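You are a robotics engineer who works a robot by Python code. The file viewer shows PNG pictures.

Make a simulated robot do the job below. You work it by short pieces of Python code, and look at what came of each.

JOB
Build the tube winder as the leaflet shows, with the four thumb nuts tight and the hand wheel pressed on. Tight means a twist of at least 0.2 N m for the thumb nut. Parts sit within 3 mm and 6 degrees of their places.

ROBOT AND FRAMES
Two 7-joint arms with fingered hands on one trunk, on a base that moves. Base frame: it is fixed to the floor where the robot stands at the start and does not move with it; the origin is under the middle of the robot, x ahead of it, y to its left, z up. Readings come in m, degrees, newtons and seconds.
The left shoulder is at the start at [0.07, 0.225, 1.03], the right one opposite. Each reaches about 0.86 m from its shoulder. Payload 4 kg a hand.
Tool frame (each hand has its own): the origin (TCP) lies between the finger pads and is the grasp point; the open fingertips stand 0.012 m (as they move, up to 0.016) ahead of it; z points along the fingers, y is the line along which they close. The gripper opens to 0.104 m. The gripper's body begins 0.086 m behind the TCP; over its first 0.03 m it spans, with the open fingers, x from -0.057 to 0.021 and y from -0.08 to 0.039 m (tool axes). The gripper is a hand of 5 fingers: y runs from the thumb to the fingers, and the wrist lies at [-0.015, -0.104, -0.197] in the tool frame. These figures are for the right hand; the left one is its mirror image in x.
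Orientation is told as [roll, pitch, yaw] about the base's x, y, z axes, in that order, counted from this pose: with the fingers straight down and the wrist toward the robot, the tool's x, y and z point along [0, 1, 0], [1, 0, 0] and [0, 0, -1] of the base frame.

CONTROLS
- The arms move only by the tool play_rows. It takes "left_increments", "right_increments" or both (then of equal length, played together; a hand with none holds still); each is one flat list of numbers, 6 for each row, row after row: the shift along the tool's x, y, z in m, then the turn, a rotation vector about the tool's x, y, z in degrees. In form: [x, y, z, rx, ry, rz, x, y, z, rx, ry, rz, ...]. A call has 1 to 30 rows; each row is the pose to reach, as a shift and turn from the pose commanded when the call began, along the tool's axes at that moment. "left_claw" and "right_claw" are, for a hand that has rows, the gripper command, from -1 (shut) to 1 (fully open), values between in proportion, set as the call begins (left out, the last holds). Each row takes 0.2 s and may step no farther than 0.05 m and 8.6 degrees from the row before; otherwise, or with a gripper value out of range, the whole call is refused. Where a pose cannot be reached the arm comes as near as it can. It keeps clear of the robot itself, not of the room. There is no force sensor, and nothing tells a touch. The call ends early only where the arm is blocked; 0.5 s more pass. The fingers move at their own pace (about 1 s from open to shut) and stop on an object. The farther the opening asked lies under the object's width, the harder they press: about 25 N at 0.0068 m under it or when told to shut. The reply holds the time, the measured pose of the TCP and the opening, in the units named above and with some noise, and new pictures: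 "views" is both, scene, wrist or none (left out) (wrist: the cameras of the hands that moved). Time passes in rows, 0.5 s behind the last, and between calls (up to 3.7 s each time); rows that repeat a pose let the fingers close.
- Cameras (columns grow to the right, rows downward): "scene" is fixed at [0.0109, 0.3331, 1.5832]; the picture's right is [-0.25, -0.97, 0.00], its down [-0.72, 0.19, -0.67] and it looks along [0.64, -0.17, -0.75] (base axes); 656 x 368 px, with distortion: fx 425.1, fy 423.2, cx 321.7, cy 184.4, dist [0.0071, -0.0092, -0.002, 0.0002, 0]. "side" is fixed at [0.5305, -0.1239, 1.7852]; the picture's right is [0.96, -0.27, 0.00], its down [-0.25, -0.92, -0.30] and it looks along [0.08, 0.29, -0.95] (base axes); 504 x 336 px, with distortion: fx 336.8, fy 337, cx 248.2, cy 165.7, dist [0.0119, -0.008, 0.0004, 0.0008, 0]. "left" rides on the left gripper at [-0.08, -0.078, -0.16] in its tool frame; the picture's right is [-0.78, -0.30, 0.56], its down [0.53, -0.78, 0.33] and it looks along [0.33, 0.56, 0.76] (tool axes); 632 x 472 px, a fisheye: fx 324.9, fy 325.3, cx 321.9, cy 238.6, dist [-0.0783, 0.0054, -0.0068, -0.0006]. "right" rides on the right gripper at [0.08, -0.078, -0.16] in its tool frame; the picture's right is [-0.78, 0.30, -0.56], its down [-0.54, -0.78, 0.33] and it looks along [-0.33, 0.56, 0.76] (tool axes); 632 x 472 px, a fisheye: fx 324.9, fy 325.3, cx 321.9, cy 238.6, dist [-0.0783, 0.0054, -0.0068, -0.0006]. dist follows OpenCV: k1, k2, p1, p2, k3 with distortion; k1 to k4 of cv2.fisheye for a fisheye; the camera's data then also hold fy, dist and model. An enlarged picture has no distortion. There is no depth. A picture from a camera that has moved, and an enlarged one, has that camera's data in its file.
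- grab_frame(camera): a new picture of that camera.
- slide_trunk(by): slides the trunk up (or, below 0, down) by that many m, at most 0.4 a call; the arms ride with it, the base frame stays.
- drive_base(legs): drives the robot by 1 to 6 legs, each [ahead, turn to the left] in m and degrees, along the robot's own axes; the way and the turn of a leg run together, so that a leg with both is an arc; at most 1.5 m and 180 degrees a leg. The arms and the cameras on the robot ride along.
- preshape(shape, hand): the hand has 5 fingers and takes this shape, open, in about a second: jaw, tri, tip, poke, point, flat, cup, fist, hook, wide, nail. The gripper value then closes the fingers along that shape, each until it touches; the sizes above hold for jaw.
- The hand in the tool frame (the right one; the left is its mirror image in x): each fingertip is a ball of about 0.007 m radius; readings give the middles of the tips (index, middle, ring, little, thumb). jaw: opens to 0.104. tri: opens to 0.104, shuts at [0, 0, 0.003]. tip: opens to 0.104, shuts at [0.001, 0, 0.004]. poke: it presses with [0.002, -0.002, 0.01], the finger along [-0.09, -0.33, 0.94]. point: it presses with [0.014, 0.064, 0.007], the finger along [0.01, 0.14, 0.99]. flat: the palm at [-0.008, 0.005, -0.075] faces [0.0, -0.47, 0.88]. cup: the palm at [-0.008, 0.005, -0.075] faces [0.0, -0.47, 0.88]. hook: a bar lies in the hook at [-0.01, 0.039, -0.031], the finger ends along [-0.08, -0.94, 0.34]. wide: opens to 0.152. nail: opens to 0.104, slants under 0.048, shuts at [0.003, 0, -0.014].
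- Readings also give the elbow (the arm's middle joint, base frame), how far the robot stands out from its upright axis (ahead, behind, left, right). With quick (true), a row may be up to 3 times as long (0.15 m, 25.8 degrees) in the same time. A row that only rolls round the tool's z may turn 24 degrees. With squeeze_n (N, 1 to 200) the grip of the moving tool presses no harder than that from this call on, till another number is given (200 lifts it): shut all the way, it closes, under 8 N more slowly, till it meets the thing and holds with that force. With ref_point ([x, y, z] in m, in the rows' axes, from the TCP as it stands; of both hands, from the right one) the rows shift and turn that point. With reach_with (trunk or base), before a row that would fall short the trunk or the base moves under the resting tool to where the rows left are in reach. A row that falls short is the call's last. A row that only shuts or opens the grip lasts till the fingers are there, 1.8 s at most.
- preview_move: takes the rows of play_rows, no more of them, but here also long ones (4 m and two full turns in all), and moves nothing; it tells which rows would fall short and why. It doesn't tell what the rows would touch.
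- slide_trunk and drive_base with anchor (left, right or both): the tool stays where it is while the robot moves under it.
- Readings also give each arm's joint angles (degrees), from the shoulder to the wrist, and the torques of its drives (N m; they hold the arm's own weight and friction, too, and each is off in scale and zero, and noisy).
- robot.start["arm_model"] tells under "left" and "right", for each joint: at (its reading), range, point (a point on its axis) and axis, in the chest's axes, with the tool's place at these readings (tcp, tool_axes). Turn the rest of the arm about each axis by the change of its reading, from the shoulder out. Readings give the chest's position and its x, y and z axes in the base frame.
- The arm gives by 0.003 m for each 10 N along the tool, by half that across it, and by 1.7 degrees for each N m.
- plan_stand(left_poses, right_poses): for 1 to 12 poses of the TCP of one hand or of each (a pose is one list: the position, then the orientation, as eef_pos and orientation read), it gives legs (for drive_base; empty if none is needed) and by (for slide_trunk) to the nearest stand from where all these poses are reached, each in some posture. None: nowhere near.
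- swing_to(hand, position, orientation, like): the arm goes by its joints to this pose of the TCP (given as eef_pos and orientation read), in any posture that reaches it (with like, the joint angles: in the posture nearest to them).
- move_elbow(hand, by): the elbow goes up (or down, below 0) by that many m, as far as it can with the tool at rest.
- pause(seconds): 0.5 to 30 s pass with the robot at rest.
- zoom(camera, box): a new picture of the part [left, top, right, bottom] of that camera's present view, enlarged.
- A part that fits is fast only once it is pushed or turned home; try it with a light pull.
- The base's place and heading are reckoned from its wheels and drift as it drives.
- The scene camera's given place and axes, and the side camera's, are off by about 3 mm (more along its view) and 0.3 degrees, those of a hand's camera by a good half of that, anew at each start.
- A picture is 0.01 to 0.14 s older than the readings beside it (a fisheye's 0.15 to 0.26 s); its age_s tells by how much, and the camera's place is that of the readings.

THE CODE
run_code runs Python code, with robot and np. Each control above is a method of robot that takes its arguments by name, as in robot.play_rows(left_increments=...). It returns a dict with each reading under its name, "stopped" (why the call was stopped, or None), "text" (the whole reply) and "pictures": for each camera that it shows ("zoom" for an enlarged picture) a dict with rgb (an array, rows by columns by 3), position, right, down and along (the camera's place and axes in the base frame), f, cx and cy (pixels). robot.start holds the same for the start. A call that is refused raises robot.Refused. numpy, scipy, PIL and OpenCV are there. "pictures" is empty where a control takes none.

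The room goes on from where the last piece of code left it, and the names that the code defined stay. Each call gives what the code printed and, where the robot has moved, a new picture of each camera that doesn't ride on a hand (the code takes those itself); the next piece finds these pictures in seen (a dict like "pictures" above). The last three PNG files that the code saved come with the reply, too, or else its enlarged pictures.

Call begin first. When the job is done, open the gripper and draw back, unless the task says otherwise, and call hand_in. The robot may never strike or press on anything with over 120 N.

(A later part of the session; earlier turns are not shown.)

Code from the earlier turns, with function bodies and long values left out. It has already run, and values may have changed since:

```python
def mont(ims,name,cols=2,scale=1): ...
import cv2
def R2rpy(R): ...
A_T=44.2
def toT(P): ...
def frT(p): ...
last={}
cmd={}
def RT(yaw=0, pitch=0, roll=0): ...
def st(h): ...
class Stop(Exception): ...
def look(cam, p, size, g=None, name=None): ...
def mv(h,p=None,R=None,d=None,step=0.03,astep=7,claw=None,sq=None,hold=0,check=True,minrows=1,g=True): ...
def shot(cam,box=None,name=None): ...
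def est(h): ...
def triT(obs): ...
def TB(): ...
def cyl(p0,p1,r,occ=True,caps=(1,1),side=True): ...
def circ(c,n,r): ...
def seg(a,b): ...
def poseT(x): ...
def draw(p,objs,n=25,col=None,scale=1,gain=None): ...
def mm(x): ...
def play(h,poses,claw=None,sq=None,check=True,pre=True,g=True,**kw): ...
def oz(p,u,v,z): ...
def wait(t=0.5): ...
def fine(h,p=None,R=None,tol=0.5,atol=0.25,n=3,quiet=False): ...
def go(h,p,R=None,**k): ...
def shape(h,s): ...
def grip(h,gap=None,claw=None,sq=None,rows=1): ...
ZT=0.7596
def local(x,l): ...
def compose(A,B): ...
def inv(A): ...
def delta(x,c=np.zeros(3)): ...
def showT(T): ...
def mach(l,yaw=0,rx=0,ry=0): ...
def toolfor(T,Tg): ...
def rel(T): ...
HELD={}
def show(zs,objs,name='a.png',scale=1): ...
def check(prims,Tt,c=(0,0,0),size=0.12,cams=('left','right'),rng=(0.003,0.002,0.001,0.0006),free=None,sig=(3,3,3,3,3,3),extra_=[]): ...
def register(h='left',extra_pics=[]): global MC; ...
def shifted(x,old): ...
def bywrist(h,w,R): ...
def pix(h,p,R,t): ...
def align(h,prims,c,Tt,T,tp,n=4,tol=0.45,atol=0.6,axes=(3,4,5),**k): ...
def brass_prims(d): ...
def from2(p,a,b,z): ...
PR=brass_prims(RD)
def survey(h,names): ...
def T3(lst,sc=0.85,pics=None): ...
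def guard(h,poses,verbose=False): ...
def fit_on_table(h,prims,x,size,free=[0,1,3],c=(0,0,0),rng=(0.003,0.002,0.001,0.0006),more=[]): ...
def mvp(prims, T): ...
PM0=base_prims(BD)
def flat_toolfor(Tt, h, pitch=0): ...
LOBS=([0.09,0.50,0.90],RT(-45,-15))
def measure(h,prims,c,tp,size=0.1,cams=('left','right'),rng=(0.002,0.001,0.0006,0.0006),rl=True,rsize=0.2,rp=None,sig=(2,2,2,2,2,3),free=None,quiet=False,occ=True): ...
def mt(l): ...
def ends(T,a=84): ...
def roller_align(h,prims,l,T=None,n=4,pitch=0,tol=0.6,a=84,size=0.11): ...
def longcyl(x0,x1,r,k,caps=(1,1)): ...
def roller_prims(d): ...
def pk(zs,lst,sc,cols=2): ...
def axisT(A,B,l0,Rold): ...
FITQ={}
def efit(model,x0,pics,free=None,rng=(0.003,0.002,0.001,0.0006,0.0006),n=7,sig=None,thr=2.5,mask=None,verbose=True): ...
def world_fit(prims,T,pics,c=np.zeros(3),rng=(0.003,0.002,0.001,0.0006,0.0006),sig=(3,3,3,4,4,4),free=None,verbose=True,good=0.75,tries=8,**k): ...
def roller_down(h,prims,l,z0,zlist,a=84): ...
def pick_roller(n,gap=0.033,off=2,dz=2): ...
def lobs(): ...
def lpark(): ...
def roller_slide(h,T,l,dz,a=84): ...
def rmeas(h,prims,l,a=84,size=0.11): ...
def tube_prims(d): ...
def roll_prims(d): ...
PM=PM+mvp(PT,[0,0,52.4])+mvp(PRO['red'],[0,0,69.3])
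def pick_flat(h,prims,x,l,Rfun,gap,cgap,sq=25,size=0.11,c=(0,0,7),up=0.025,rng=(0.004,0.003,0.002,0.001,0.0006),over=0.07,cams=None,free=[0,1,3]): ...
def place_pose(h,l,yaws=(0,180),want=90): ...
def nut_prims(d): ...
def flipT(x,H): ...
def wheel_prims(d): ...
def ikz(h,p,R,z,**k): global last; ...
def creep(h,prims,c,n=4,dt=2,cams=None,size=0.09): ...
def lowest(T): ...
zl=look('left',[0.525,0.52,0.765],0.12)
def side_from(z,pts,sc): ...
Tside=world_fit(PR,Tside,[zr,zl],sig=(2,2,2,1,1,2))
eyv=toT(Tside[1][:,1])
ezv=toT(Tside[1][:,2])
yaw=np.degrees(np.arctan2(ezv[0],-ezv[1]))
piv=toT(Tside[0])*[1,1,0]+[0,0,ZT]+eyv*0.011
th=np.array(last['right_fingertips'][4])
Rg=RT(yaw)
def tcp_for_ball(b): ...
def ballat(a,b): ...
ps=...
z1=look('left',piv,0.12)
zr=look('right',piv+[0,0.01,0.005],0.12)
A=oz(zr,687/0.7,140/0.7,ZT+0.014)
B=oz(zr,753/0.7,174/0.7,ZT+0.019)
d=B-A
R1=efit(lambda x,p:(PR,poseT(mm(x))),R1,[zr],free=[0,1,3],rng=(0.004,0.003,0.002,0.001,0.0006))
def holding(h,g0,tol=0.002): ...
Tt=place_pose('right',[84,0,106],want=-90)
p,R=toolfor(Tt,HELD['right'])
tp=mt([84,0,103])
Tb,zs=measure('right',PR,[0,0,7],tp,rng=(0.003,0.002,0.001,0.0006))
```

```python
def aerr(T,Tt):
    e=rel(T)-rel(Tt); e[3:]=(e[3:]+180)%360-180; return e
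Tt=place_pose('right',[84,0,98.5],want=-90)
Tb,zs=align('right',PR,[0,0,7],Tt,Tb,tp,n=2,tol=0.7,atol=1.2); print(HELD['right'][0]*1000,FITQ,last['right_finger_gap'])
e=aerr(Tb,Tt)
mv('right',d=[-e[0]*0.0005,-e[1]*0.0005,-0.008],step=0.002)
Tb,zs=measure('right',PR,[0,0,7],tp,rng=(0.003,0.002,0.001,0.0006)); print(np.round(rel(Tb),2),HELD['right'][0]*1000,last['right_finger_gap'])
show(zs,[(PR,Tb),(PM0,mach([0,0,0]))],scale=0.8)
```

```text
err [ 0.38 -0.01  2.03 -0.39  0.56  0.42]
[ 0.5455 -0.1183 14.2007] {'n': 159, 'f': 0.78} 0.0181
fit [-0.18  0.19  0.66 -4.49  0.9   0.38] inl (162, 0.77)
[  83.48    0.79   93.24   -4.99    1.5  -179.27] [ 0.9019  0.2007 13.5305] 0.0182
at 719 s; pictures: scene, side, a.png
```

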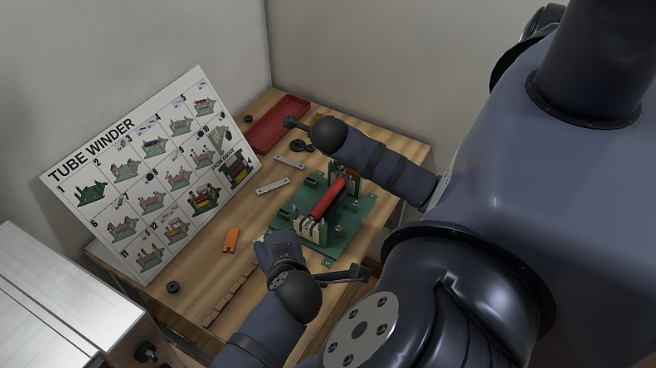

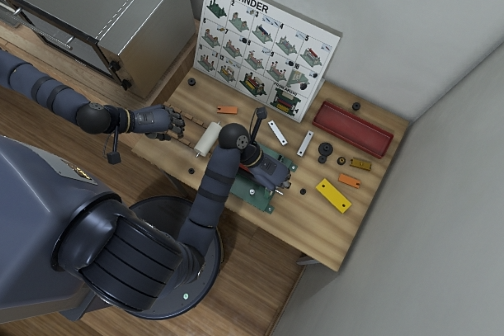

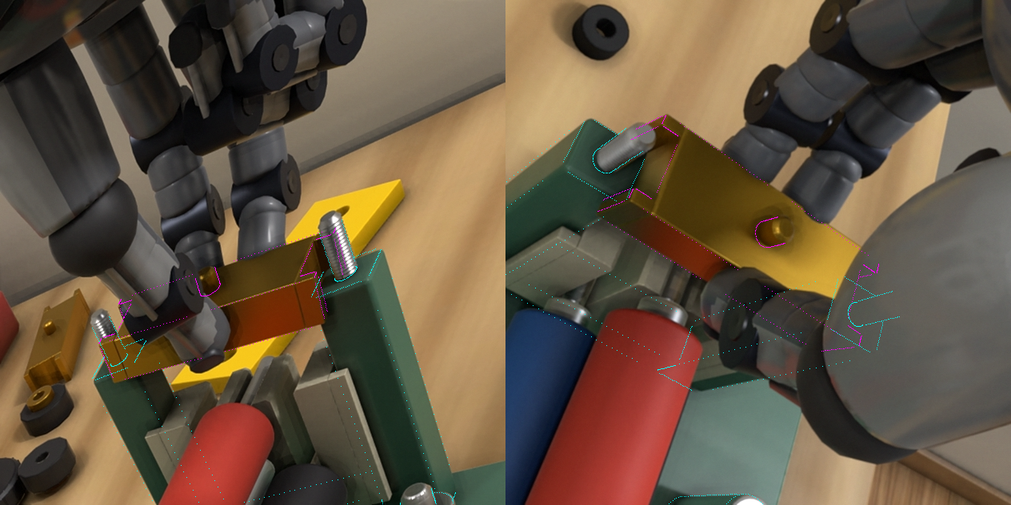

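```python
mv('right',d=[0.0002,-0.0014,0.0],step=0.001,hold=1); mv('right',d=[0,0,-0.003],step=0.001)
Tb,zs=measure('right',PR,[0,0,7],tp,rng=(0.003,0.002,0.001,0.0006),sig=(2,2,2,4,2,2)); print(np.round(rel(Tb),2),HELD['right'][0]*1000,last['right_finger_gap'])
show(zs,[(PR,Tb),(PM0,mach([0,0,0]))],scale=0.8)
```

```text
fit [-0.41 -0.2  -0.24  2.39  0.94  0.2 ] inl (154, 0.75)
[  84.23   -0.63   89.27   -2.54    2.37 -179.17] [ 0.83    0.7242 13.7845] 0.0181
at 721 s; pictures: scene, side, a.png
```

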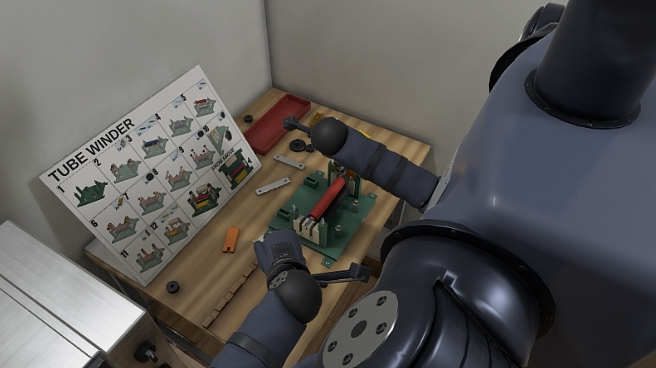

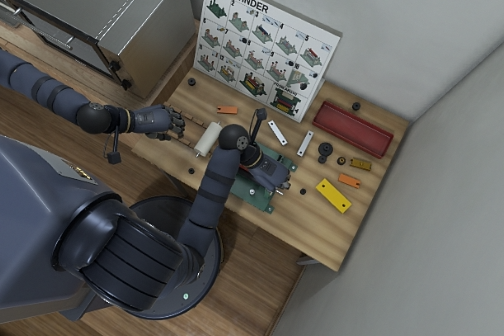

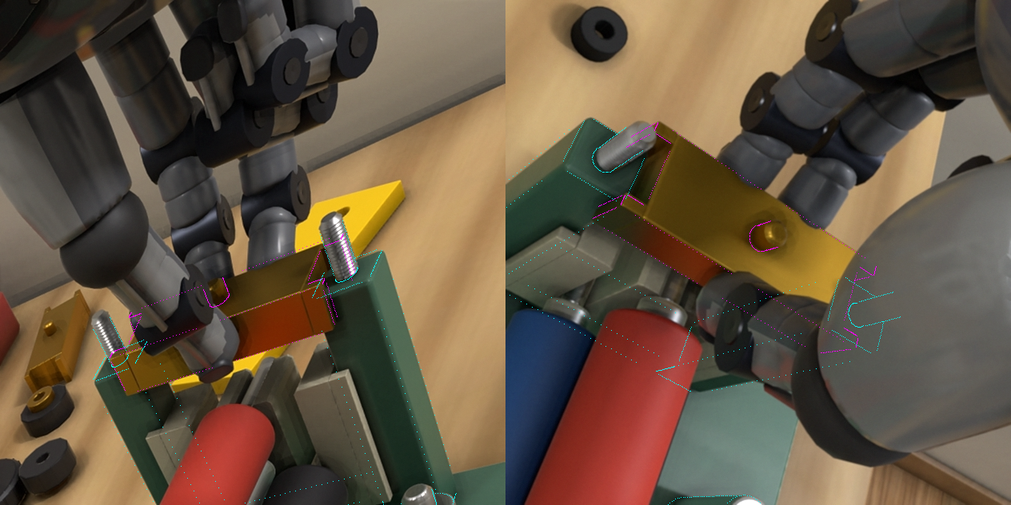

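```python
mv('right',d=[0,0.0003,-0.009],step=0.002)
Tb,zs=measure('right',PR,[0,0,7],tp,rng=(0.003,0.002,0.001,0.0006),sig=(2,2,2,4,2,2)); print(np.round(rel(Tb),2),HELD['right'][0]*1000,last['right_finger_gap'])
grip('right',0.034); mv('right',d=[0,0,0.06],step=0.012); wait()
T,zs=check(PR,mach([84,0,73.5]),c=(0,0,7),size=0.1,sig=(1,1,2,2,2,1))
```

```text
fit [ 0.55 -0.48 -0.03  1.41 -0.07 -0.68] inl (134, 0.69)
[  84.34    0.1    80.33   -1.16    2.29 -179.86] [ 1.1385  0.1678 13.7941] 0.0175
gap 0.0321 [[0.0082, 0.0244, 0.0041], [-0.0089, 0.0241, 0.0041], [-0.0249, -0.0075, -0.0575], [-0.0366, -0.0082, -0.0624], [0.0, -0.0263, 0.0031]]
fit [ 0.62  0.63 -0.9  -0.04 -0.24 -0.08] inl (193, 0.86)
at [84.65  0.62 72.6  -0.04 -0.24 -0.08]
at 726 s; pictures: scene, side, a.png
```

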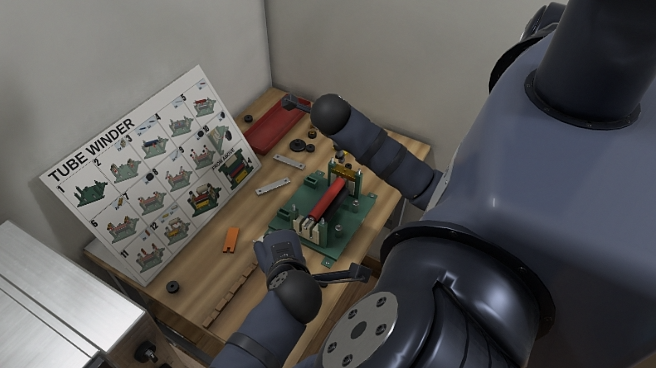

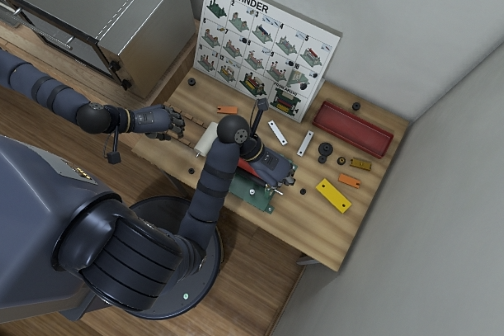

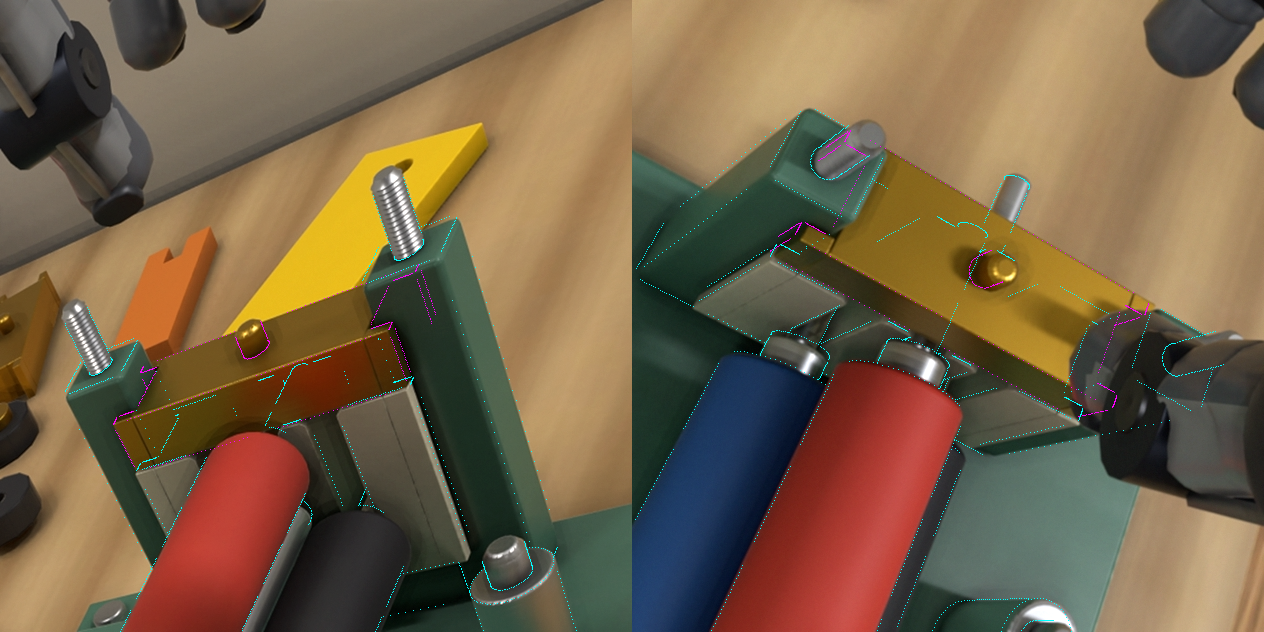

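```python
PM=PM+mvp(PR,[84,0,73.2])
mv('right',p=[0.46,0.60,0.92],R=RT(-30)); mv('right',p=[0.595,0.745,0.86],R=RT(0,-3)); wait(); print(st('right'))
R2=np.array([599,756,759.6,-75.])
z=look('right',R2[:3]/1000,0.14)
best=None
for du in(-6,0,6):
  for dv_ in(-6,0,6):
    x=efit(lambda x,p:(PR,poseT(mm(x))),R2+[du,dv_,0,0],[z],free=[0,1,3],rng=(0.004,0.003,0.002,0.001,0.0006),verbose=False)
    if best is None or FITQ['n']>best[0]: best=(FITQ['n'],x)
R2=best[1]; print(best)
z2=look('right',[0.58,0.78,0.77],0.2)
mont([draw(z,[(PR,poseT(mm(R2)))]),z2],'a.png',scale=0.8)
```

```text
r T=[0.5945 0.7419 0.8605] o=[ 0.  -3.  -0.2] dev=[-0.5 -3.1  0.5] [-0.   0.  -0.2] gap=0.0323 q=[21.8, 37.5, -1.1, 65.2, 47.1, -52.8, -19.2] elb=[0.52 0.33 1.06]
(120, array([601.0368, 746.4832, 759.6   , -75.9754]))
at 732 s; pictures: scene, side, a.png
```

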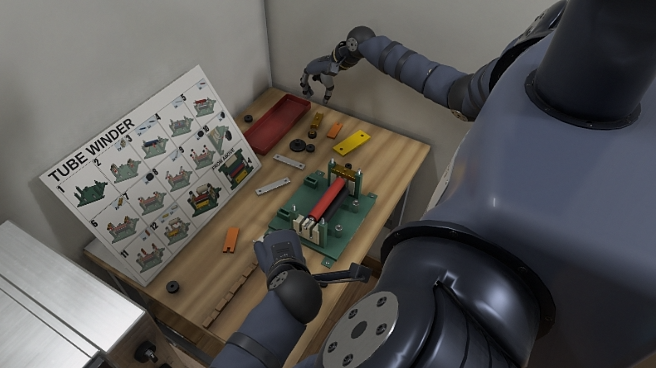

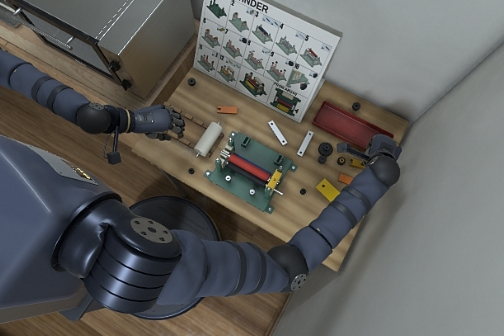

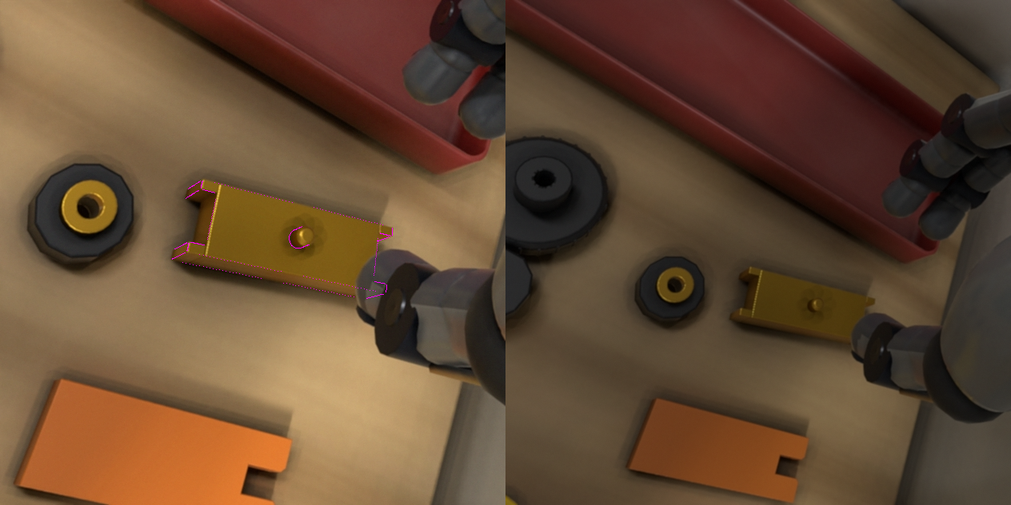

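```python
print('tray',oz(z2,(903-505)/0.8,261/0.8,ZT),oz(z2,(560-505)/0.8,68/0.8,ZT),oz(z2,(925-505)/0.8,252/0.8,ZT+0.02))
pg=local(R2,[0,0,13.2]); Rg=RT(3,-3)
grip('right',0.033)
go('right',pg+[0,-0.001,0.02],Rg,step=0.015); mv('right',p=pg+[0,-0.001,0],step=0.004); wait(); a=shot('right'); print(st('right'))
grip('right',0.010,sq=25,rows=3)
mv('right',d=[0,0,0.005],step=0.003)
x=R2.copy(); x[3]=-87; HELD['right']=compose(inv(a['tool']),poseT(mm(x)))
Tb,zs=creep('right',PR,[0,0,7],n=2,dt=0.5)
show(zs,[(PR,Tb)],scale=0.7)
```

```text
tray [0.6463 0.7986 0.7596] [0.455  0.7931 0.7596] [0.6469 0.799  0.7796]
gap 0.0314 [[0.0092, 0.0229, 0.0039], [-0.0089, 0.0241, 0.0041], [-0.0254, -0.0068, -0.0558], [-0.0354, -0.0083, -0.0624], [0.0009, -0.025, 0.0027]]
fine r [0.601  0.7455 0.7928] [ 0.1 -0.3 -0.4] [ 0.09 -0.27  0.22]
r T=[0.6011 0.7465 0.7737] o=[-0.2 -3.   3.2] dev=[0.1 1.1 0.9] [ 0.  -0.2  0.2] gap=0.0313 q=[28.1, 32.1, -2.6, 41.8, 56.4, -41.3, -41.7] elb=[0.49 0.37 1.06]
gap 0.0166 [[0.0082, 0.0142, 0.0033], [-0.0086, 0.0159, 0.003], [-0.0251, -0.0077, -0.063], [-0.0359, -0.007, -0.0676], [0.0016, -0.0148, 0.0016]]
742.0 [-0.03 -0.54  4.81] [ -0.55   0.93 -86.57] {'n': 48, 'f': 0.94} 0.0166
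743.0 [ 0.17 -0.7   4.64] [ -2.99   0.43 -84.65] {'n': 56, 'f': 0.95} 0.0163
at 743 s; pictures: scene, side, a.png
```

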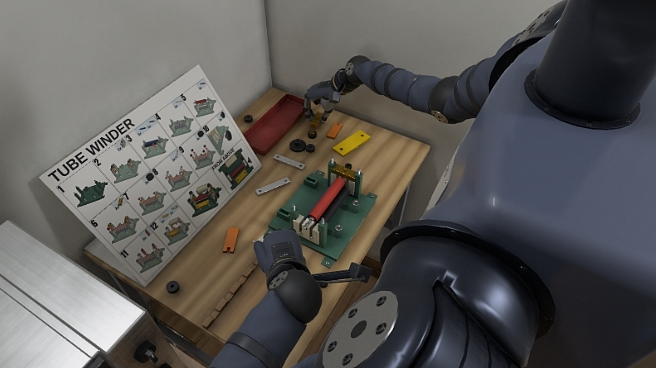

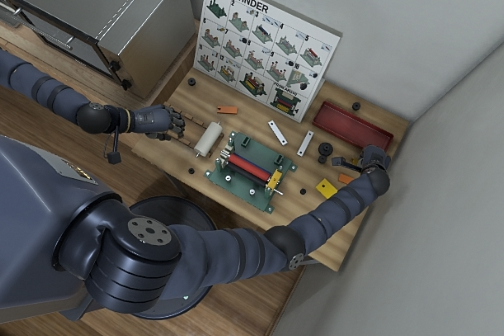

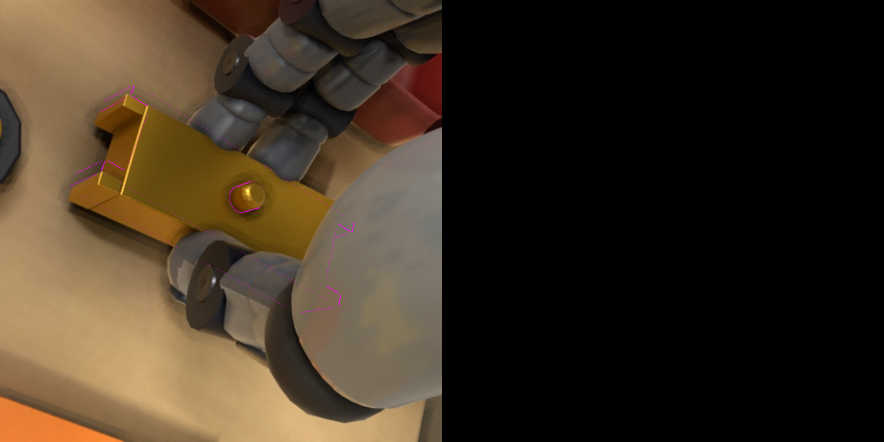

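```python
def world_fit(prims,T,pics,c=np.zeros(3),rng=(0.003,0.002,0.001,0.0006,0.0006),sig=(3,3,3,4,4,4),free=None,verbose=True,good=0.75,tries=6,**k):
    best=None; rs=np.random.RandomState(0); fr=np.zeros(6); fr[list(range(6)) if free is None else free]=1
    for i in range(tries):
        x0=np.zeros(6) if i<2 else rs.randn(6)*np.array(sig)*0.7*fr
        x=efit(lambda x,p:(prims,compose(T,delta(x,c))),x0,pics,rng=rng if i==0 else (0.006,0.004,0.003,0.002,0.001,0.0006),sig=sig,free=free,verbose=False,**k)
        if best is None or FITQ['n']>best[0]*1.06: best=(FITQ['n'],FITQ['f'],x)
    FITQ['n'],FITQ['f'],x=best
    if verbose: print('fit',np.round(x,2),'inl',best[:2])
    return compose(T,delta(x,c))
Tb,zs=creep('right',PR,[0,0,7],n=1)
def slipz(): return (HELD['right'][0]+HELD['right'][1]@np.array([0,0,0.007]))[2]*1000
for p,R,stp in [([0.601,0.745,0.805],None,0.012),([0.52,0.745,0.805],None,0.012),([0.42,0.735,0.805],RT(20,-3),0.012),([0.32,0.73,0.805],RT(45,-3),0.012),([0.235,0.725,0.795],RT(70,-3),0.012)]:
    mv('right',p=p,R=R,step=stp,astep=5); holding('right',0.0166); Tb,zs=creep('right',PR,[0,0,7],n=1)
    if slipz()>8: print('slipping'); break
print(st('right'))
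show(zs,[(PR,Tb)],scale=0.7)
```

```text
743.5 [-1.24 -0.53  5.55] [  0.92   0.47 -80.76] {'n': 102, 'f': 0.97} 0.0163
745.1 [-1.53 -0.14  6.47] [ -0.75   0.38 -80.44] {'n': 93, 'f': 0.94} 0.0164
747.3 [-1.57 -0.06  6.73] [ -1.1    0.87 -79.87] {'n': 108, 'f': 0.99} 0.0166
750.4 [-1.59 -0.06  6.9 ] [ -1.62   1.76 -62.67] {'n': 97, 'f': 0.98} 0.0169
753.7 [-1.95 -0.23  6.57] [ -1.41   1.42 -38.15] {'n': 103, 'f': 0.97} 0.0156
756.8 [-1.36 -0.22  6.56] [ -1.48   1.05 -14.43] {'n': 111, 'f': 0.98} 0.017
r T=[0.2363 0.7251 0.7942] o=[-0.5 -2.9 69.7] dev=[ 1.3  0.1 -0.8] [ 0.4 -0.3 -0.3] gap=0.017 q=[31.3, 17.6, -28.6, 61.1, 64.7, -64.1, -66.9] elb=[0.41 0.4  1.04]
at 757 s; pictures: scene, side, a.png
```

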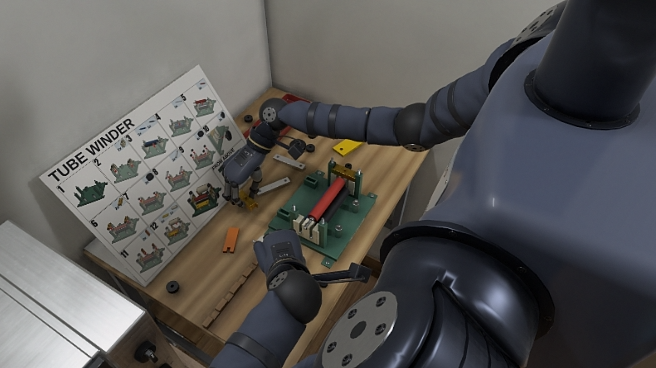

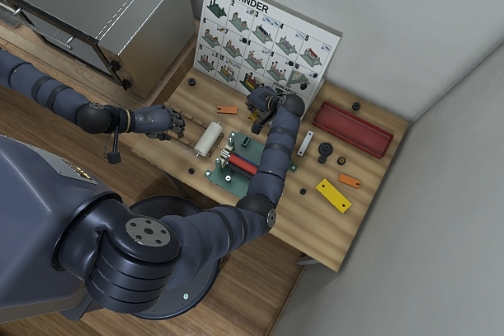

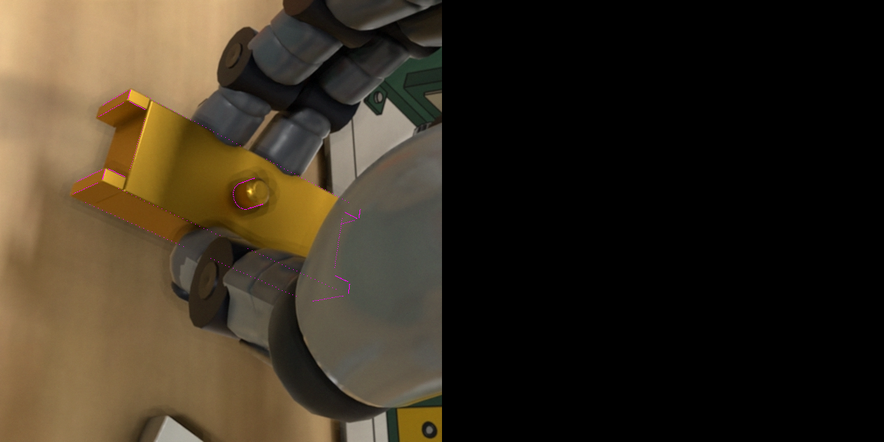

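```python
mv('right',R=RT(84,-3),astep=5); mv('right',d=[0,0,ZT-toT(Tb[0])[2]+0.001],step=0.004); grip('right',0.034); mv('right',d=[0,0,0.03],step=0.01)
p_,a_=showT(Tb); R2=np.array([p_[0],p_[1],759.6,a_[2]+14])
Tb,zs=pick_flat('right',PR,R2,[0,0,12.4],lambda x:RT(x[3]+90,-3),0.034,0.010,up=0.005,over=0.05); Tb,zs=creep('right',PR,[0,0,7],n=1); g0=last['right_finger_gap']
assert g0<0.0188
mv('right',d=[0,-0.01,0.06],step=0.006); holding('right',g0); Tb,zs=creep('right',PR,[0,0,7],n=1); assert slipz()<7.5
mv('right',d=[0,-0.02,0.062],step=0.006); holding('right',g0); Tb,zs=creep('right',PR,[0,0,7],n=1); assert slipz()<7.8
Tt=place_pose('right',[-84,0,122],want=90); p,R=toolfor(Tt,HELD['right']); print(p,toT(cmd['right'][0]))
mv('left',p=[0.05,0.46,0.90],R=RT(-40,-12))
mv('right',p=[p[0],p[1],max(p[2],toT(cmd['right'][0])[2])],R=R,step=0.012,astep=4); holding('right',g0)
Tt=place_pose('right',[-84,0,104],want=90); p,R=toolfor(Tt,HELD['right']); mv('right',p=p,R=R,step=0.006)
tp=mt([-84,-5,103])
Tb,zs=measure('right',PR,[0,0,7],tp,rng=(0.003,0.002,0.001,0.0006)); print(np.round(rel(Tb),2),HELD['right'][0]*1000,last['right_finger_gap'])
show(zs,[(PR,Tb),(PM0,mach([0,0,0]))],scale=0.8)
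```

```text
gap 0.0339 [[0.0079, 0.0244, 0.0042], [-0.0086, 0.024, 0.0037], [-0.0249, -0.0074, -0.0583], [-0.0361, -0.0084, -0.062], [-0.0004, -0.025, 0.0026]]
gap 0.0339 [[0.0079, 0.0244, 0.0042], [-0.0086, 0.024, 0.0037], [-0.0253, -0.0067, -0.0564], [-0.0361, -0.0084, -0.062], [-0.0004, -0.025, 0.0026]]
fit [234.68 728.71 759.6   -0.4 ] n 145 inl 0.86
fine r [0.2347 0.7287 0.788 ] [ 1.   0.3 -1.1] [-0.39  0.1  -0.09]
[-0.   1.2  1.8]
gap 0.0188 [[0.0085, 0.0163, 0.0034], [-0.0084, 0.016, 0.0031], [-0.0251, -0.0066, -0.063], [-0.0356, -0.0064, -0.0691], [0.0005, -0.014, 0.0022]]
fit [-1.88 -0.06  1.15  0.01  0.32 -0.06] inl (104, 0.97)
(array([233.5, 729.4, 763.2]), array([-0.07,  0.46, -0.48])) [ 1.1775  1.2259 13.1525] 0.0187 r T=[0.2359 0.7301 0.7765] o=[ 0.4 -3.1 89.4] dev=[ 1.2  1.4 -0.5] [-0.4  0.1 -0.2] gap=0.0187 q=[43.0, 11.3, -30.6, 35.6, 71.3, -73.2, -95.3] elb=[0.37 0.45 1.07]
772.6 [1.31 1.27 5.54] [ 0.12  0.48 -0.55] {'n': 104, 'f': 0.94} 0.0187
775.7 [1.17 1.69 6.2 ] [-0.17  1.4  -0.29] {'n': 105, 'f': 0.95} 0.0187
778.9 [1.19 1.62 6.56] [-0.45  1.59  0.27] {'n': 100, 'f': 0.93} 0.0185
[0.2292 0.5452 0.8955] [0.2347 0.6987 0.899 ]
fit [ 0.56 -0.28  1.28  0.17 -0.44  0.02] inl (185, 0.87)
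[-82.65   0.32 105.15  -0.31  -0.34   0.3 ] [ 1.4458  0.852  12.2663] 0.0185
at 784 s; pictures: scene, side, a.png
```

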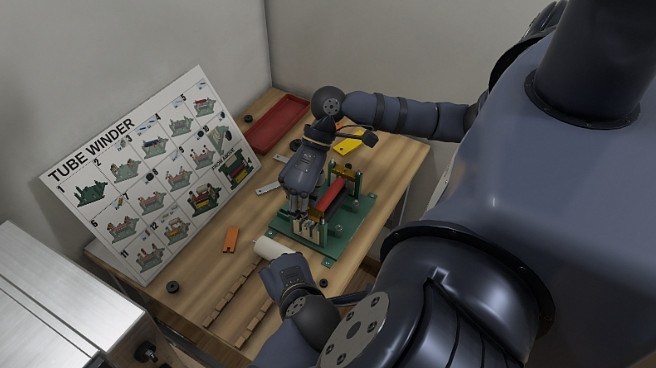

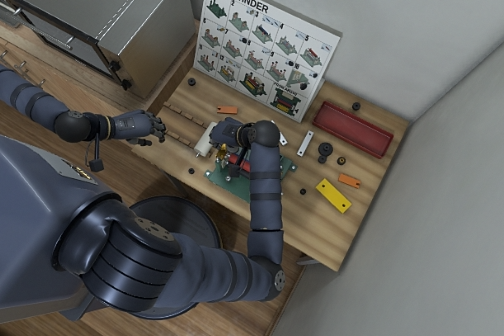

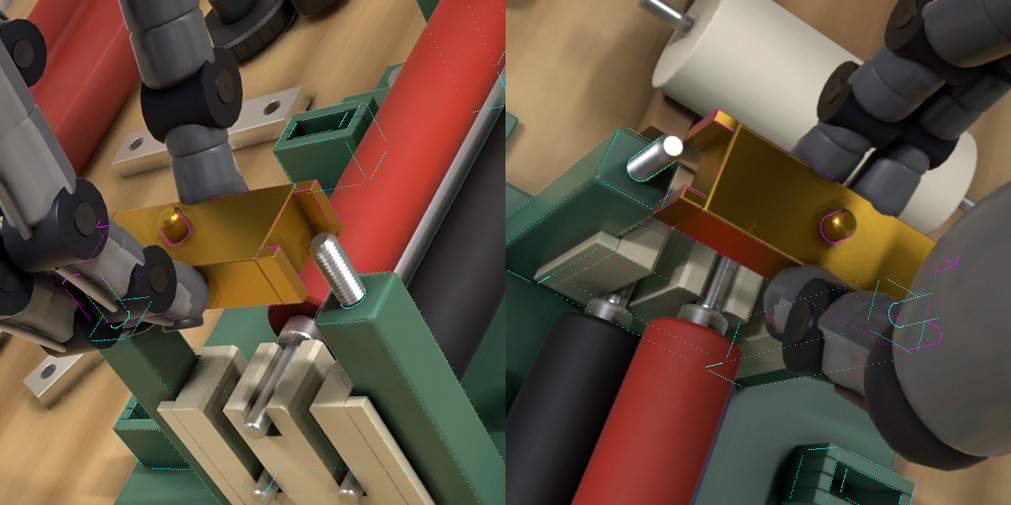

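```python
def feed(h,prims,c,l,T,zs_,want,tp,sig=(2,2,2,4,2,2),maxtilt=6,step=0.0015):
    # go down through heights zs_, re-centering sideways each time
    for zn in zs_:
        e=aerr(T,place_pose(h,[l[0],l[1],zn],want=want))
        lat=np.clip(-e[:2],-1.5,1.5)*0.8/1000
        if np.abs(lat).max()>0.0005: mv(h,d=[lat[0],lat[1],0]); lat*=0
        mv(h,d=[lat[0],lat[1],-e[2]/1000],step=step)
        T,zs=measure(h,prims,c,tp,rng=(0.003,0.002,0.001,0.0006),sig=sig,quiet=True); e=aerr(T,place_pose(h,[l[0],l[1],zn],want=want)); print(zn,np.round(e,2),FITQ,np.round(HELD[h][0]*1000,1),last[h+'_finger_gap'])
        if np.abs(e[3:5]).max()>maxtilt or e[2]>3: print('caught'); return T,zs,False
    return T,zs,True
Tt=place_pose('right',[-84,0,98.5],want=90)
Tb,zs=align('right',PR,[0,0,7],Tt,Tb,tp,n=3,tol=0.6,atol=1.0)
Tb,zs,ok=feed('right',PR,[0,0,7],[-84,0],Tb,[93,89,81.5],90,tp)
if ok:
    grip('right',0.034); mv('right',d=[0,0,0.06],step=0.012); wait()
    T,zs=check(PR,mach([-84,0,73.2]),c=(0,0,7),size=0.1,sig=(1,1,2,2,2,1))
else: show(zs,[(PR,Tb),(PM0,mach([0,0,0]))],scale=0.8)
```

```text
err [ 0.58  0.59  0.5   0.85 -0.02 -0.57]
93 [ 0.81 -0.61  0.4  -0.98 -0.78  0.08] {'n': 217, 'f': 0.9} [ 1.8  0.5 12.3] 0.0174
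89 [ 0.78  0.54 -1.09 -0.95 -1.6   0.23] {'n': 173, 'f': 0.84} [ 1.8  0.3 12.3] 0.0173
81.5 [-0.29 -0.62 -0.23 -0.64 -1.12  0.58] {'n': 151, 'f': 0.8} [ 1.7  0.1 12.3] 0.0173
gap 0.0345 [[0.0088, 0.0244, 0.0041], [-0.0098, 0.0228, 0.0025], [-0.0248, -0.007, -0.055], [-0.0368, -0.007, -0.0624], [0.0, -0.0251, 0.0018]]
fit [-0.42  0.02  0.2  -0.25 -0.07  0.09] inl (209, 0.84)
at [-84.41  -0.01  73.4   -0.25  -0.07   0.09]
at 795 s; pictures: scene, side, a.png
```

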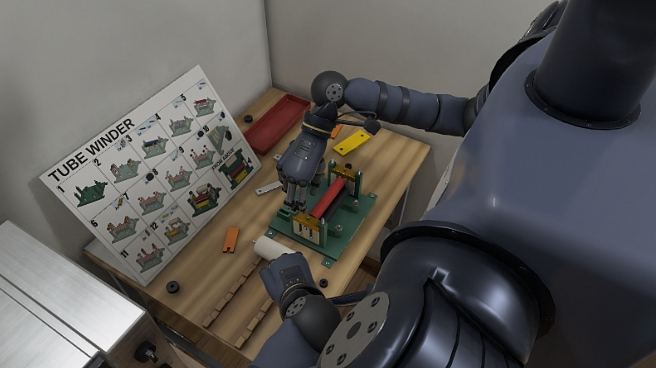

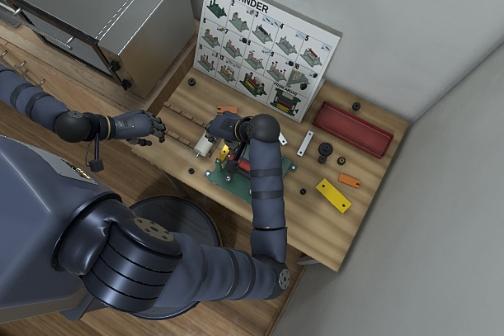

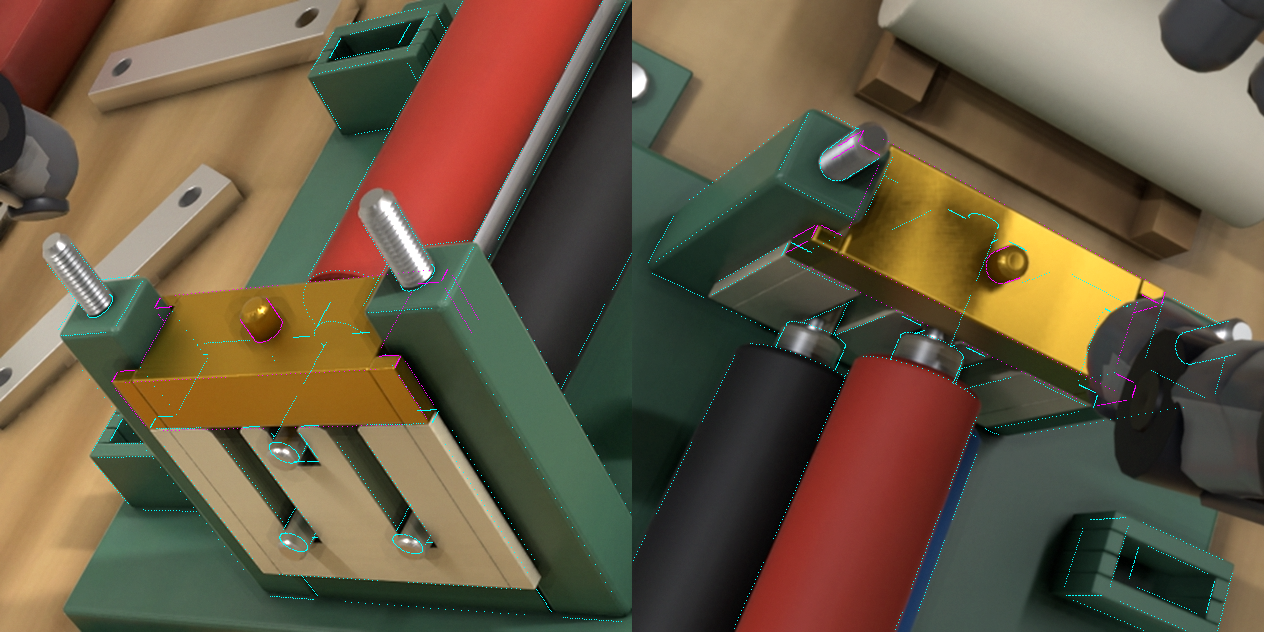

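```python
PM=PM+mvp(PR,[-84,0,73.3])
mv('right',p=[0.25,0.52,0.94]); mv('right',p=[0.21,0.47,0.90],R=RT(45)); 
ims=[]
for s,gs in(('nail',(0.03,0.017)),('tip',(0.017,))):
    shape('right',s)
    for g_ in gs:
        grip('right',g_); wait(); z=look('left',toT(cmd['right'][0])+[0,0,0.015],0.11); P,R=est('right')
        im=draw(z,[([seg([0,-.03,0],[0,.03,0]),seg([0,0,-.02],[0,0,.012]),seg([0,-.03,.01],[0,.03,.01])],(P,R))],n=80); ims.append(im)
print(toT(z['position']))
mont(ims,'a.png',cols=3,scale=0.75)
```

```text
nail 0.0976 [[-0.0006, 0.0588, 0.0022], [-0.0093, -0.004, -0.0428], [-0.0255, -0.0065, -0.0549], [-0.0364, -0.0079, -0.0619], [-0.0006, -0.0586, 0.0019]] []
gap 0.0275 [[0.0018, 0.0199, -0.0133], [-0.0089, -0.005, -0.0469], [-0.0257, -0.0076, -0.0563], [-0.0364, -0.0079, -0.0619], [0.0016, -0.0208, -0.0163]]
gap 0.0161 [[0.0029, 0.0136, -0.0141], [-0.0088, -0.0049, -0.0476], [-0.0257, -0.0076, -0.0563], [-0.0364, -0.0079, -0.0619], [0.0022, -0.0156, -0.0158]]
tip 0.092 [[0.0, 0.0573, 0.0022], [-0.0085, -0.0044, -0.0466], [-0.025, -0.0072, -0.0552], [-0.0364, -0.0074, -0.0611], [0.001, -0.058, 0.0012]] []
gap 0.0137 [[-0.0001, 0.014, 0.0046], [-0.0085, -0.0044, -0.0466], [-0.0252, -0.0077, -0.0555], [-0.0362, -0.0077, -0.0615], [-0.0003, -0.0149, 0.0028]]
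[0.0434 0.3226 1.0393]
at 807 s; pictures: scene, side, a.png
```

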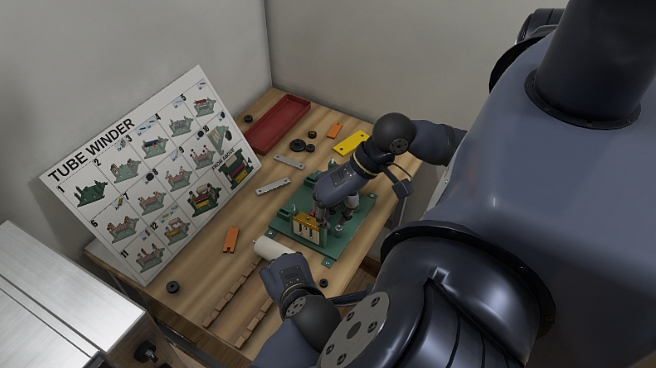

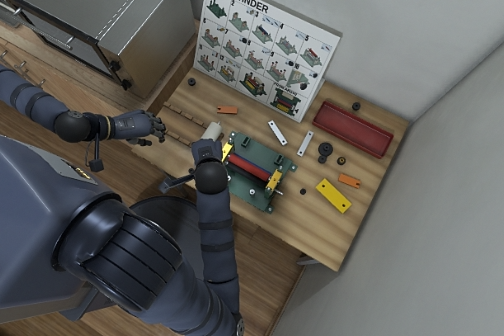

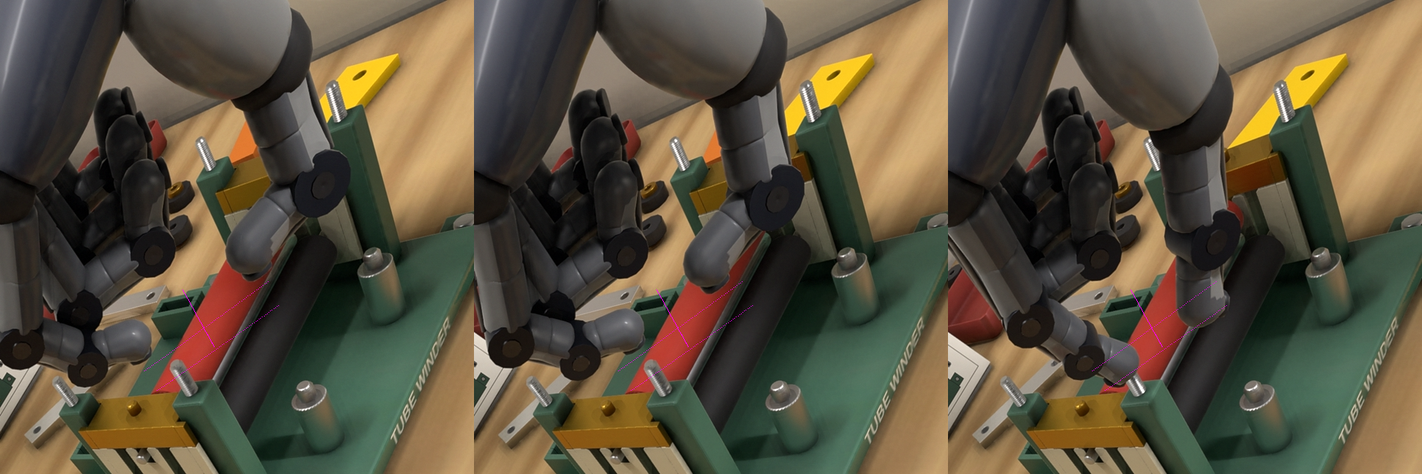

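```python
def ring_prims(d):
    r,h,rh=np.array(d)/1000; return [cyl([0,0,0],[0,0,h],r),circ([0,0,h],[0,0,1],rh)]
shape('right','nail'); grip('right',0.03)
mv('left',p=[0.0,0.44,0.88],R=RT(-45,-12))
mv('right',p=[0.165,0.465,0.84],R=RT(70,0,-12)); wait()
zr=look('right',[0.147,0.462,0.765],0.06); zl=look('left',[0.147,0.462,0.765],0.06)
def darkc(z,thr=0.45):
    g=cv2.GaussianBlur(z['rgb'].astype(np.float32).sum(2),(0,0),2); m=(g<np.median(g)*thr).astype(np.uint8)
    n,lab,stt,cen=cv2.connectedComponentsWithStats(m); H,W=m.shape
    k=min([i for i in range(1,n) if stt[i,4]>1500],key=lambda i:np.hypot(cen[i,0]-W/2,cen[i,1]-H/2)); return cen[k]
c,e=triT([(zr,*darkc(zr)),(zl,*darkc(zl))]); print(c,e)
x=efit(lambda x,p:(ring_prims(x[4:]),poseT(mm(x[:4]))),[c[0]*1000,c[1]*1000,759.6,0,9,9,3.5],[zr,zl],free=[0,1,4,5,6],rng=(0.002,0.0015,0.001,0.0006),n=10); BF2=x[:4]; BFD=x[4:]
show([zr,zl],[(ring_prims(BFD),poseT(mm(BF2)))],scale=0.7)
```

```text
nail 0.0949 [[0.0002, 0.0536, 0.0037], [-0.0085, -0.0044, -0.0466], [-0.0252, -0.0077, -0.0555], [-0.0368, -0.0082, -0.0621], [0.0003, -0.0589, 0.0013]] []
gap 0.0282 [[0.0019, 0.02, -0.0135], [-0.0085, -0.0044, -0.0466], [-0.0252, -0.0077, -0.0555], [-0.0355, -0.0081, -0.0619], [0.0023, -0.0213, -0.0161]]
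[0.1493 0.4587 0.7656] [0.2, 0.2]
fit [149.32 458.61 759.6    0.     8.87  10.4    3.5 ] n 174 inl 0.83
at 813 s; pictures: scene, side, a.png
```

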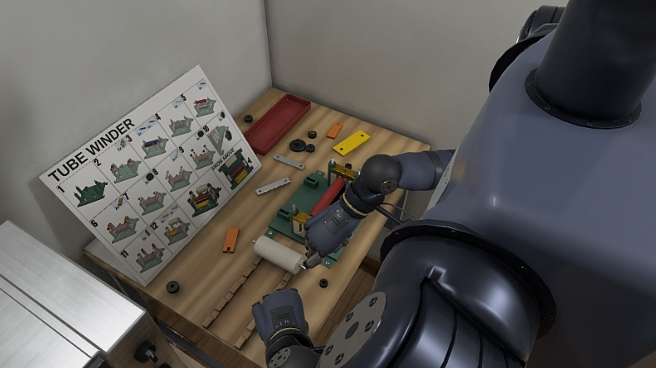

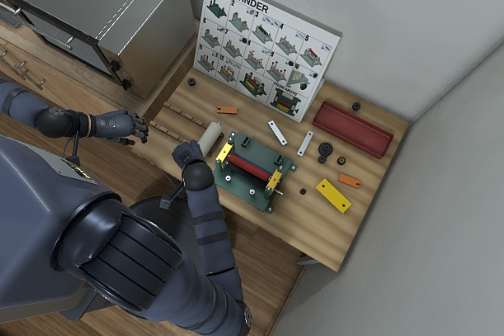

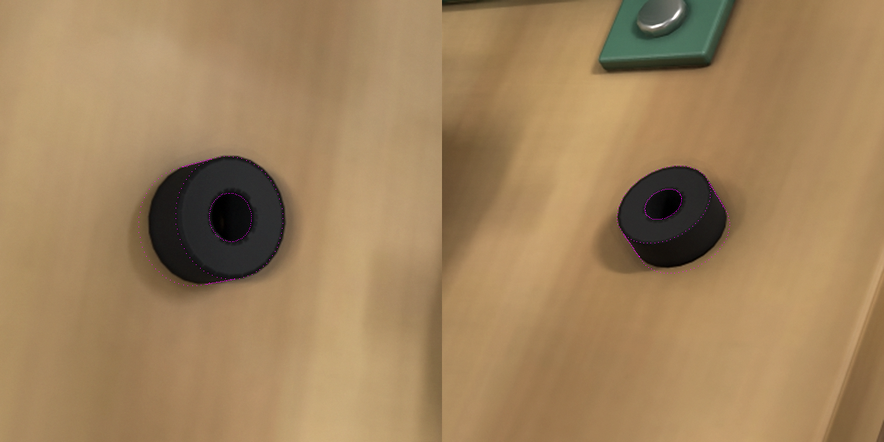

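```python
BFD=np.array([9,10,3.5]); PF=ring_prims(BFD)
PIN=np.array([0.0023,0,-0.0148])
def pinch_pose(c,R,pin=PIN): return np.array(c)-toT(R@pin)
def pick_small(h,prims,x,R,hz,gap,sq=8,pin=PIN,c=(0,0,5),up=0.02,cams=('left','right'),size=0.06,cgap=None,over=0.06,refit=True):
    grip(h,gap); x=np.array(x,float); p=pinch_pose(local(x,[0,0,hz]),R,pin)
    mv(h,p=[p[0],p[1],max(toT(cmd[h][0])[2],p[2]+over)],R=R); mv(h,p=p+[0,0,0.025],step=0.015); wait()
    if refit:
        zz=[z for z in (look(k,local(x,c),size) for k in cams) if z is not None]
        x=efit(lambda x,p:(prims,poseT(mm(x))),x,zz,free=[0,1],rng=(0.003,0.002,0.001,0.0006),n=10); p=pinch_pose(local(x,[0,0,hz]),R,pin)
    fine(h,p+[0,0,0.014],R,n=3,tol=0.6,atol=0.6)
    mv(h,p=p,step=0.004); wait(); a=shot(h); print('down',np.round((toT(a['tool'][0])-p)*1000,1)); z0=look(cams[0],local(x,c),size)
    grip(h,claw=-1,sq=sq,rows=3) if cgap is None else grip(h,cgap,sq=sq,rows=3)
    mv(h,d=[0,0,up],step=0.005); wait()
    HELD[h]=compose(inv(a['tool']),poseT(mm(x)))
    P,Rr=compose(cmd[h],HELD[h])
    T,zs=measure(h,prims,c,toT(P+Rr@(np.array(c)/1000)),size=size,cams=cams,rl=False,rng=(0.003,0.002,0.001,0.0006),sig=(2,2,2,6,6,.01)); print(showT(T),HELD[h][0]*1000,last[h+'_finger_gap'],st(h))
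    mont([z0]+[draw(q,[(prims,T)]) for q in zs],'a.png',cols=3,scale=0.7)
    return T,zs
mv('left',p=[-0.08,0.44,0.88],R=RT(-45,-5))
mv('right',p=[0.15,0.46,0.86],R=RT(-50,-3.5,-12))
Tb,zs=pick_small('right',PF,BF2,RT(-50,-3.5,-12),8.5,0.030)
```

```text
gap 0.0303 [[0.0025, 0.0221, -0.0137], [-0.0085, -0.0044, -0.0466], [-0.0259, -0.0068, -0.0551], [-0.0355, -0.0081, -0.0619], [0.0021, -0.023, -0.0153]]
fit [149.96 459.22 759.6    0.  ] n 115 inl 0.59
fine r [0.154  0.4557 0.7681] [-0.9  0.  -0.8] [ 0.08 -0.02 -0.21]
down [-2.2 -2.4  0.1]
gap 0.0115 [[0.0031, 0.0118, -0.0142], [-0.0083, -0.0027, -0.0572], [-0.0251, -0.0076, -0.0633], [-0.0363, -0.0066, -0.0684], [0.0025, -0.0153, -0.0148]]
fit [-0.08 -3.14 -5.16  0.31  0.36 -0.01] inl (51, 0.84)
(array([150.2, 457.8, 772.8]), array([ 0.39,  0.18, -0.03])) [ 3.3579  0.2842 -0.8579] 0.0118 r T=[0.1523 0.455  0.7726] o=[-12.   -3.5 -50.3] dev=[-1.7 -0.7 -1.5] [ 0.   0.  -0.3] gap=0.0118 q=[-4.3, -1.3, -53.2, 93.7, -43.7, -108.8, 90.6] elb=[0.29 0.21 0.97]
at 831 s; pictures: scene, side, a.png
```

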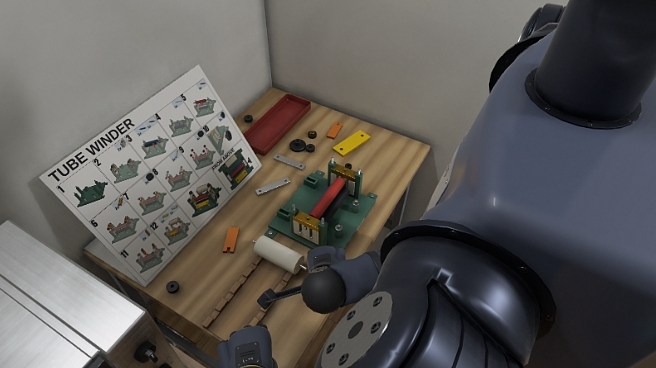

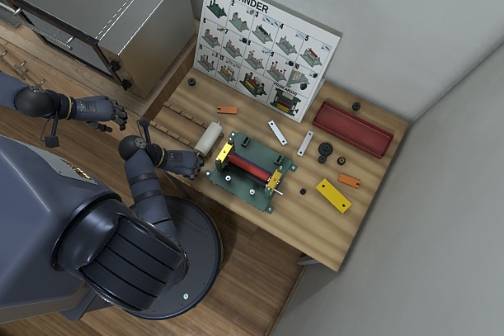

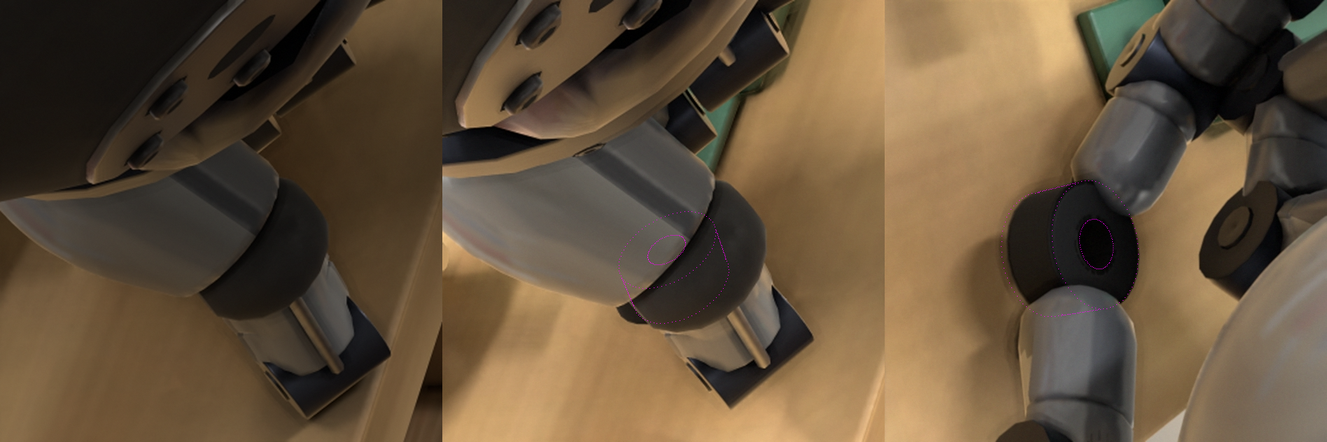

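```python
def round_pose(h,l,yaw):
    # upright target pose for a round part, spun so that the tool has this yaw
    P,R=compose(mach(l),inv(HELD[h])); dy=yaw-(R2rpy(R)[2]-A_T); return mach(l,dy)
def holding(h,g0,tol=0.003):
    g=last[h+'_finger_gap']
    if g<g0-tol: print('GAP',g,g0); raise Stop('lost?')
g0=last['right_finger_gap']
mv('right',d=[0,0,0.05],step=0.01); mv('right',p=[0.25,0.46,0.895],step=0.015); holding('right',g0)
p,R=toolfor(round_pose('right',[84,0,130],-90),HELD['right']); mv('right',p=p,R=R,step=0.015,astep=5); holding('right',g0); print(st('right'))
mv('left',p=[0.0,0.47,0.90],R=RT(-45,-12)); mv('left',p=LOBS[0],R=LOBS[1])
p,R=toolfor(round_pose('right',[84,0,104],-90),HELD['right']); mv('right',p=p,R=R,step=0.008)
tp=mt([84,0,103])
Tb,zs=measure('right',PF,[0,0,5],tp,size=0.07,rng=(0.003,0.002,0.001,0.0006),sig=(2,2,2,6,6,.01)); print(np.round(rel(Tb),2),HELD['right'][0]*1000,last['right_finger_gap'])
show(zs,[(PF,Tb),(PM0+mvp(PR,[84,0,73.2]),mach([0,0,0]))])
```

```text
r T=[0.3959 0.5379 0.889 ] o=[-12.3  -3.5 -90.3] dev=[ 0.8 -2.5 -0.9] [ 0.1 -0.  -0.3] gap=0.0118 q=[5.4, -7.6, -1.7, 107.5, -54.1, -115.4, 64.6] elb=[0.27 0.27 0.98]
fit [-0.59  0.21  0.73 -0.98 -5.02  0.  ] inl (51, 0.76)
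[ 82.14  -3.03 103.66  -0.92  -4.97 -40.  ] [ 3.3877  0.2884 -1.6365] 0.0111
at 842 s; pictures: scene, side, a.png
```

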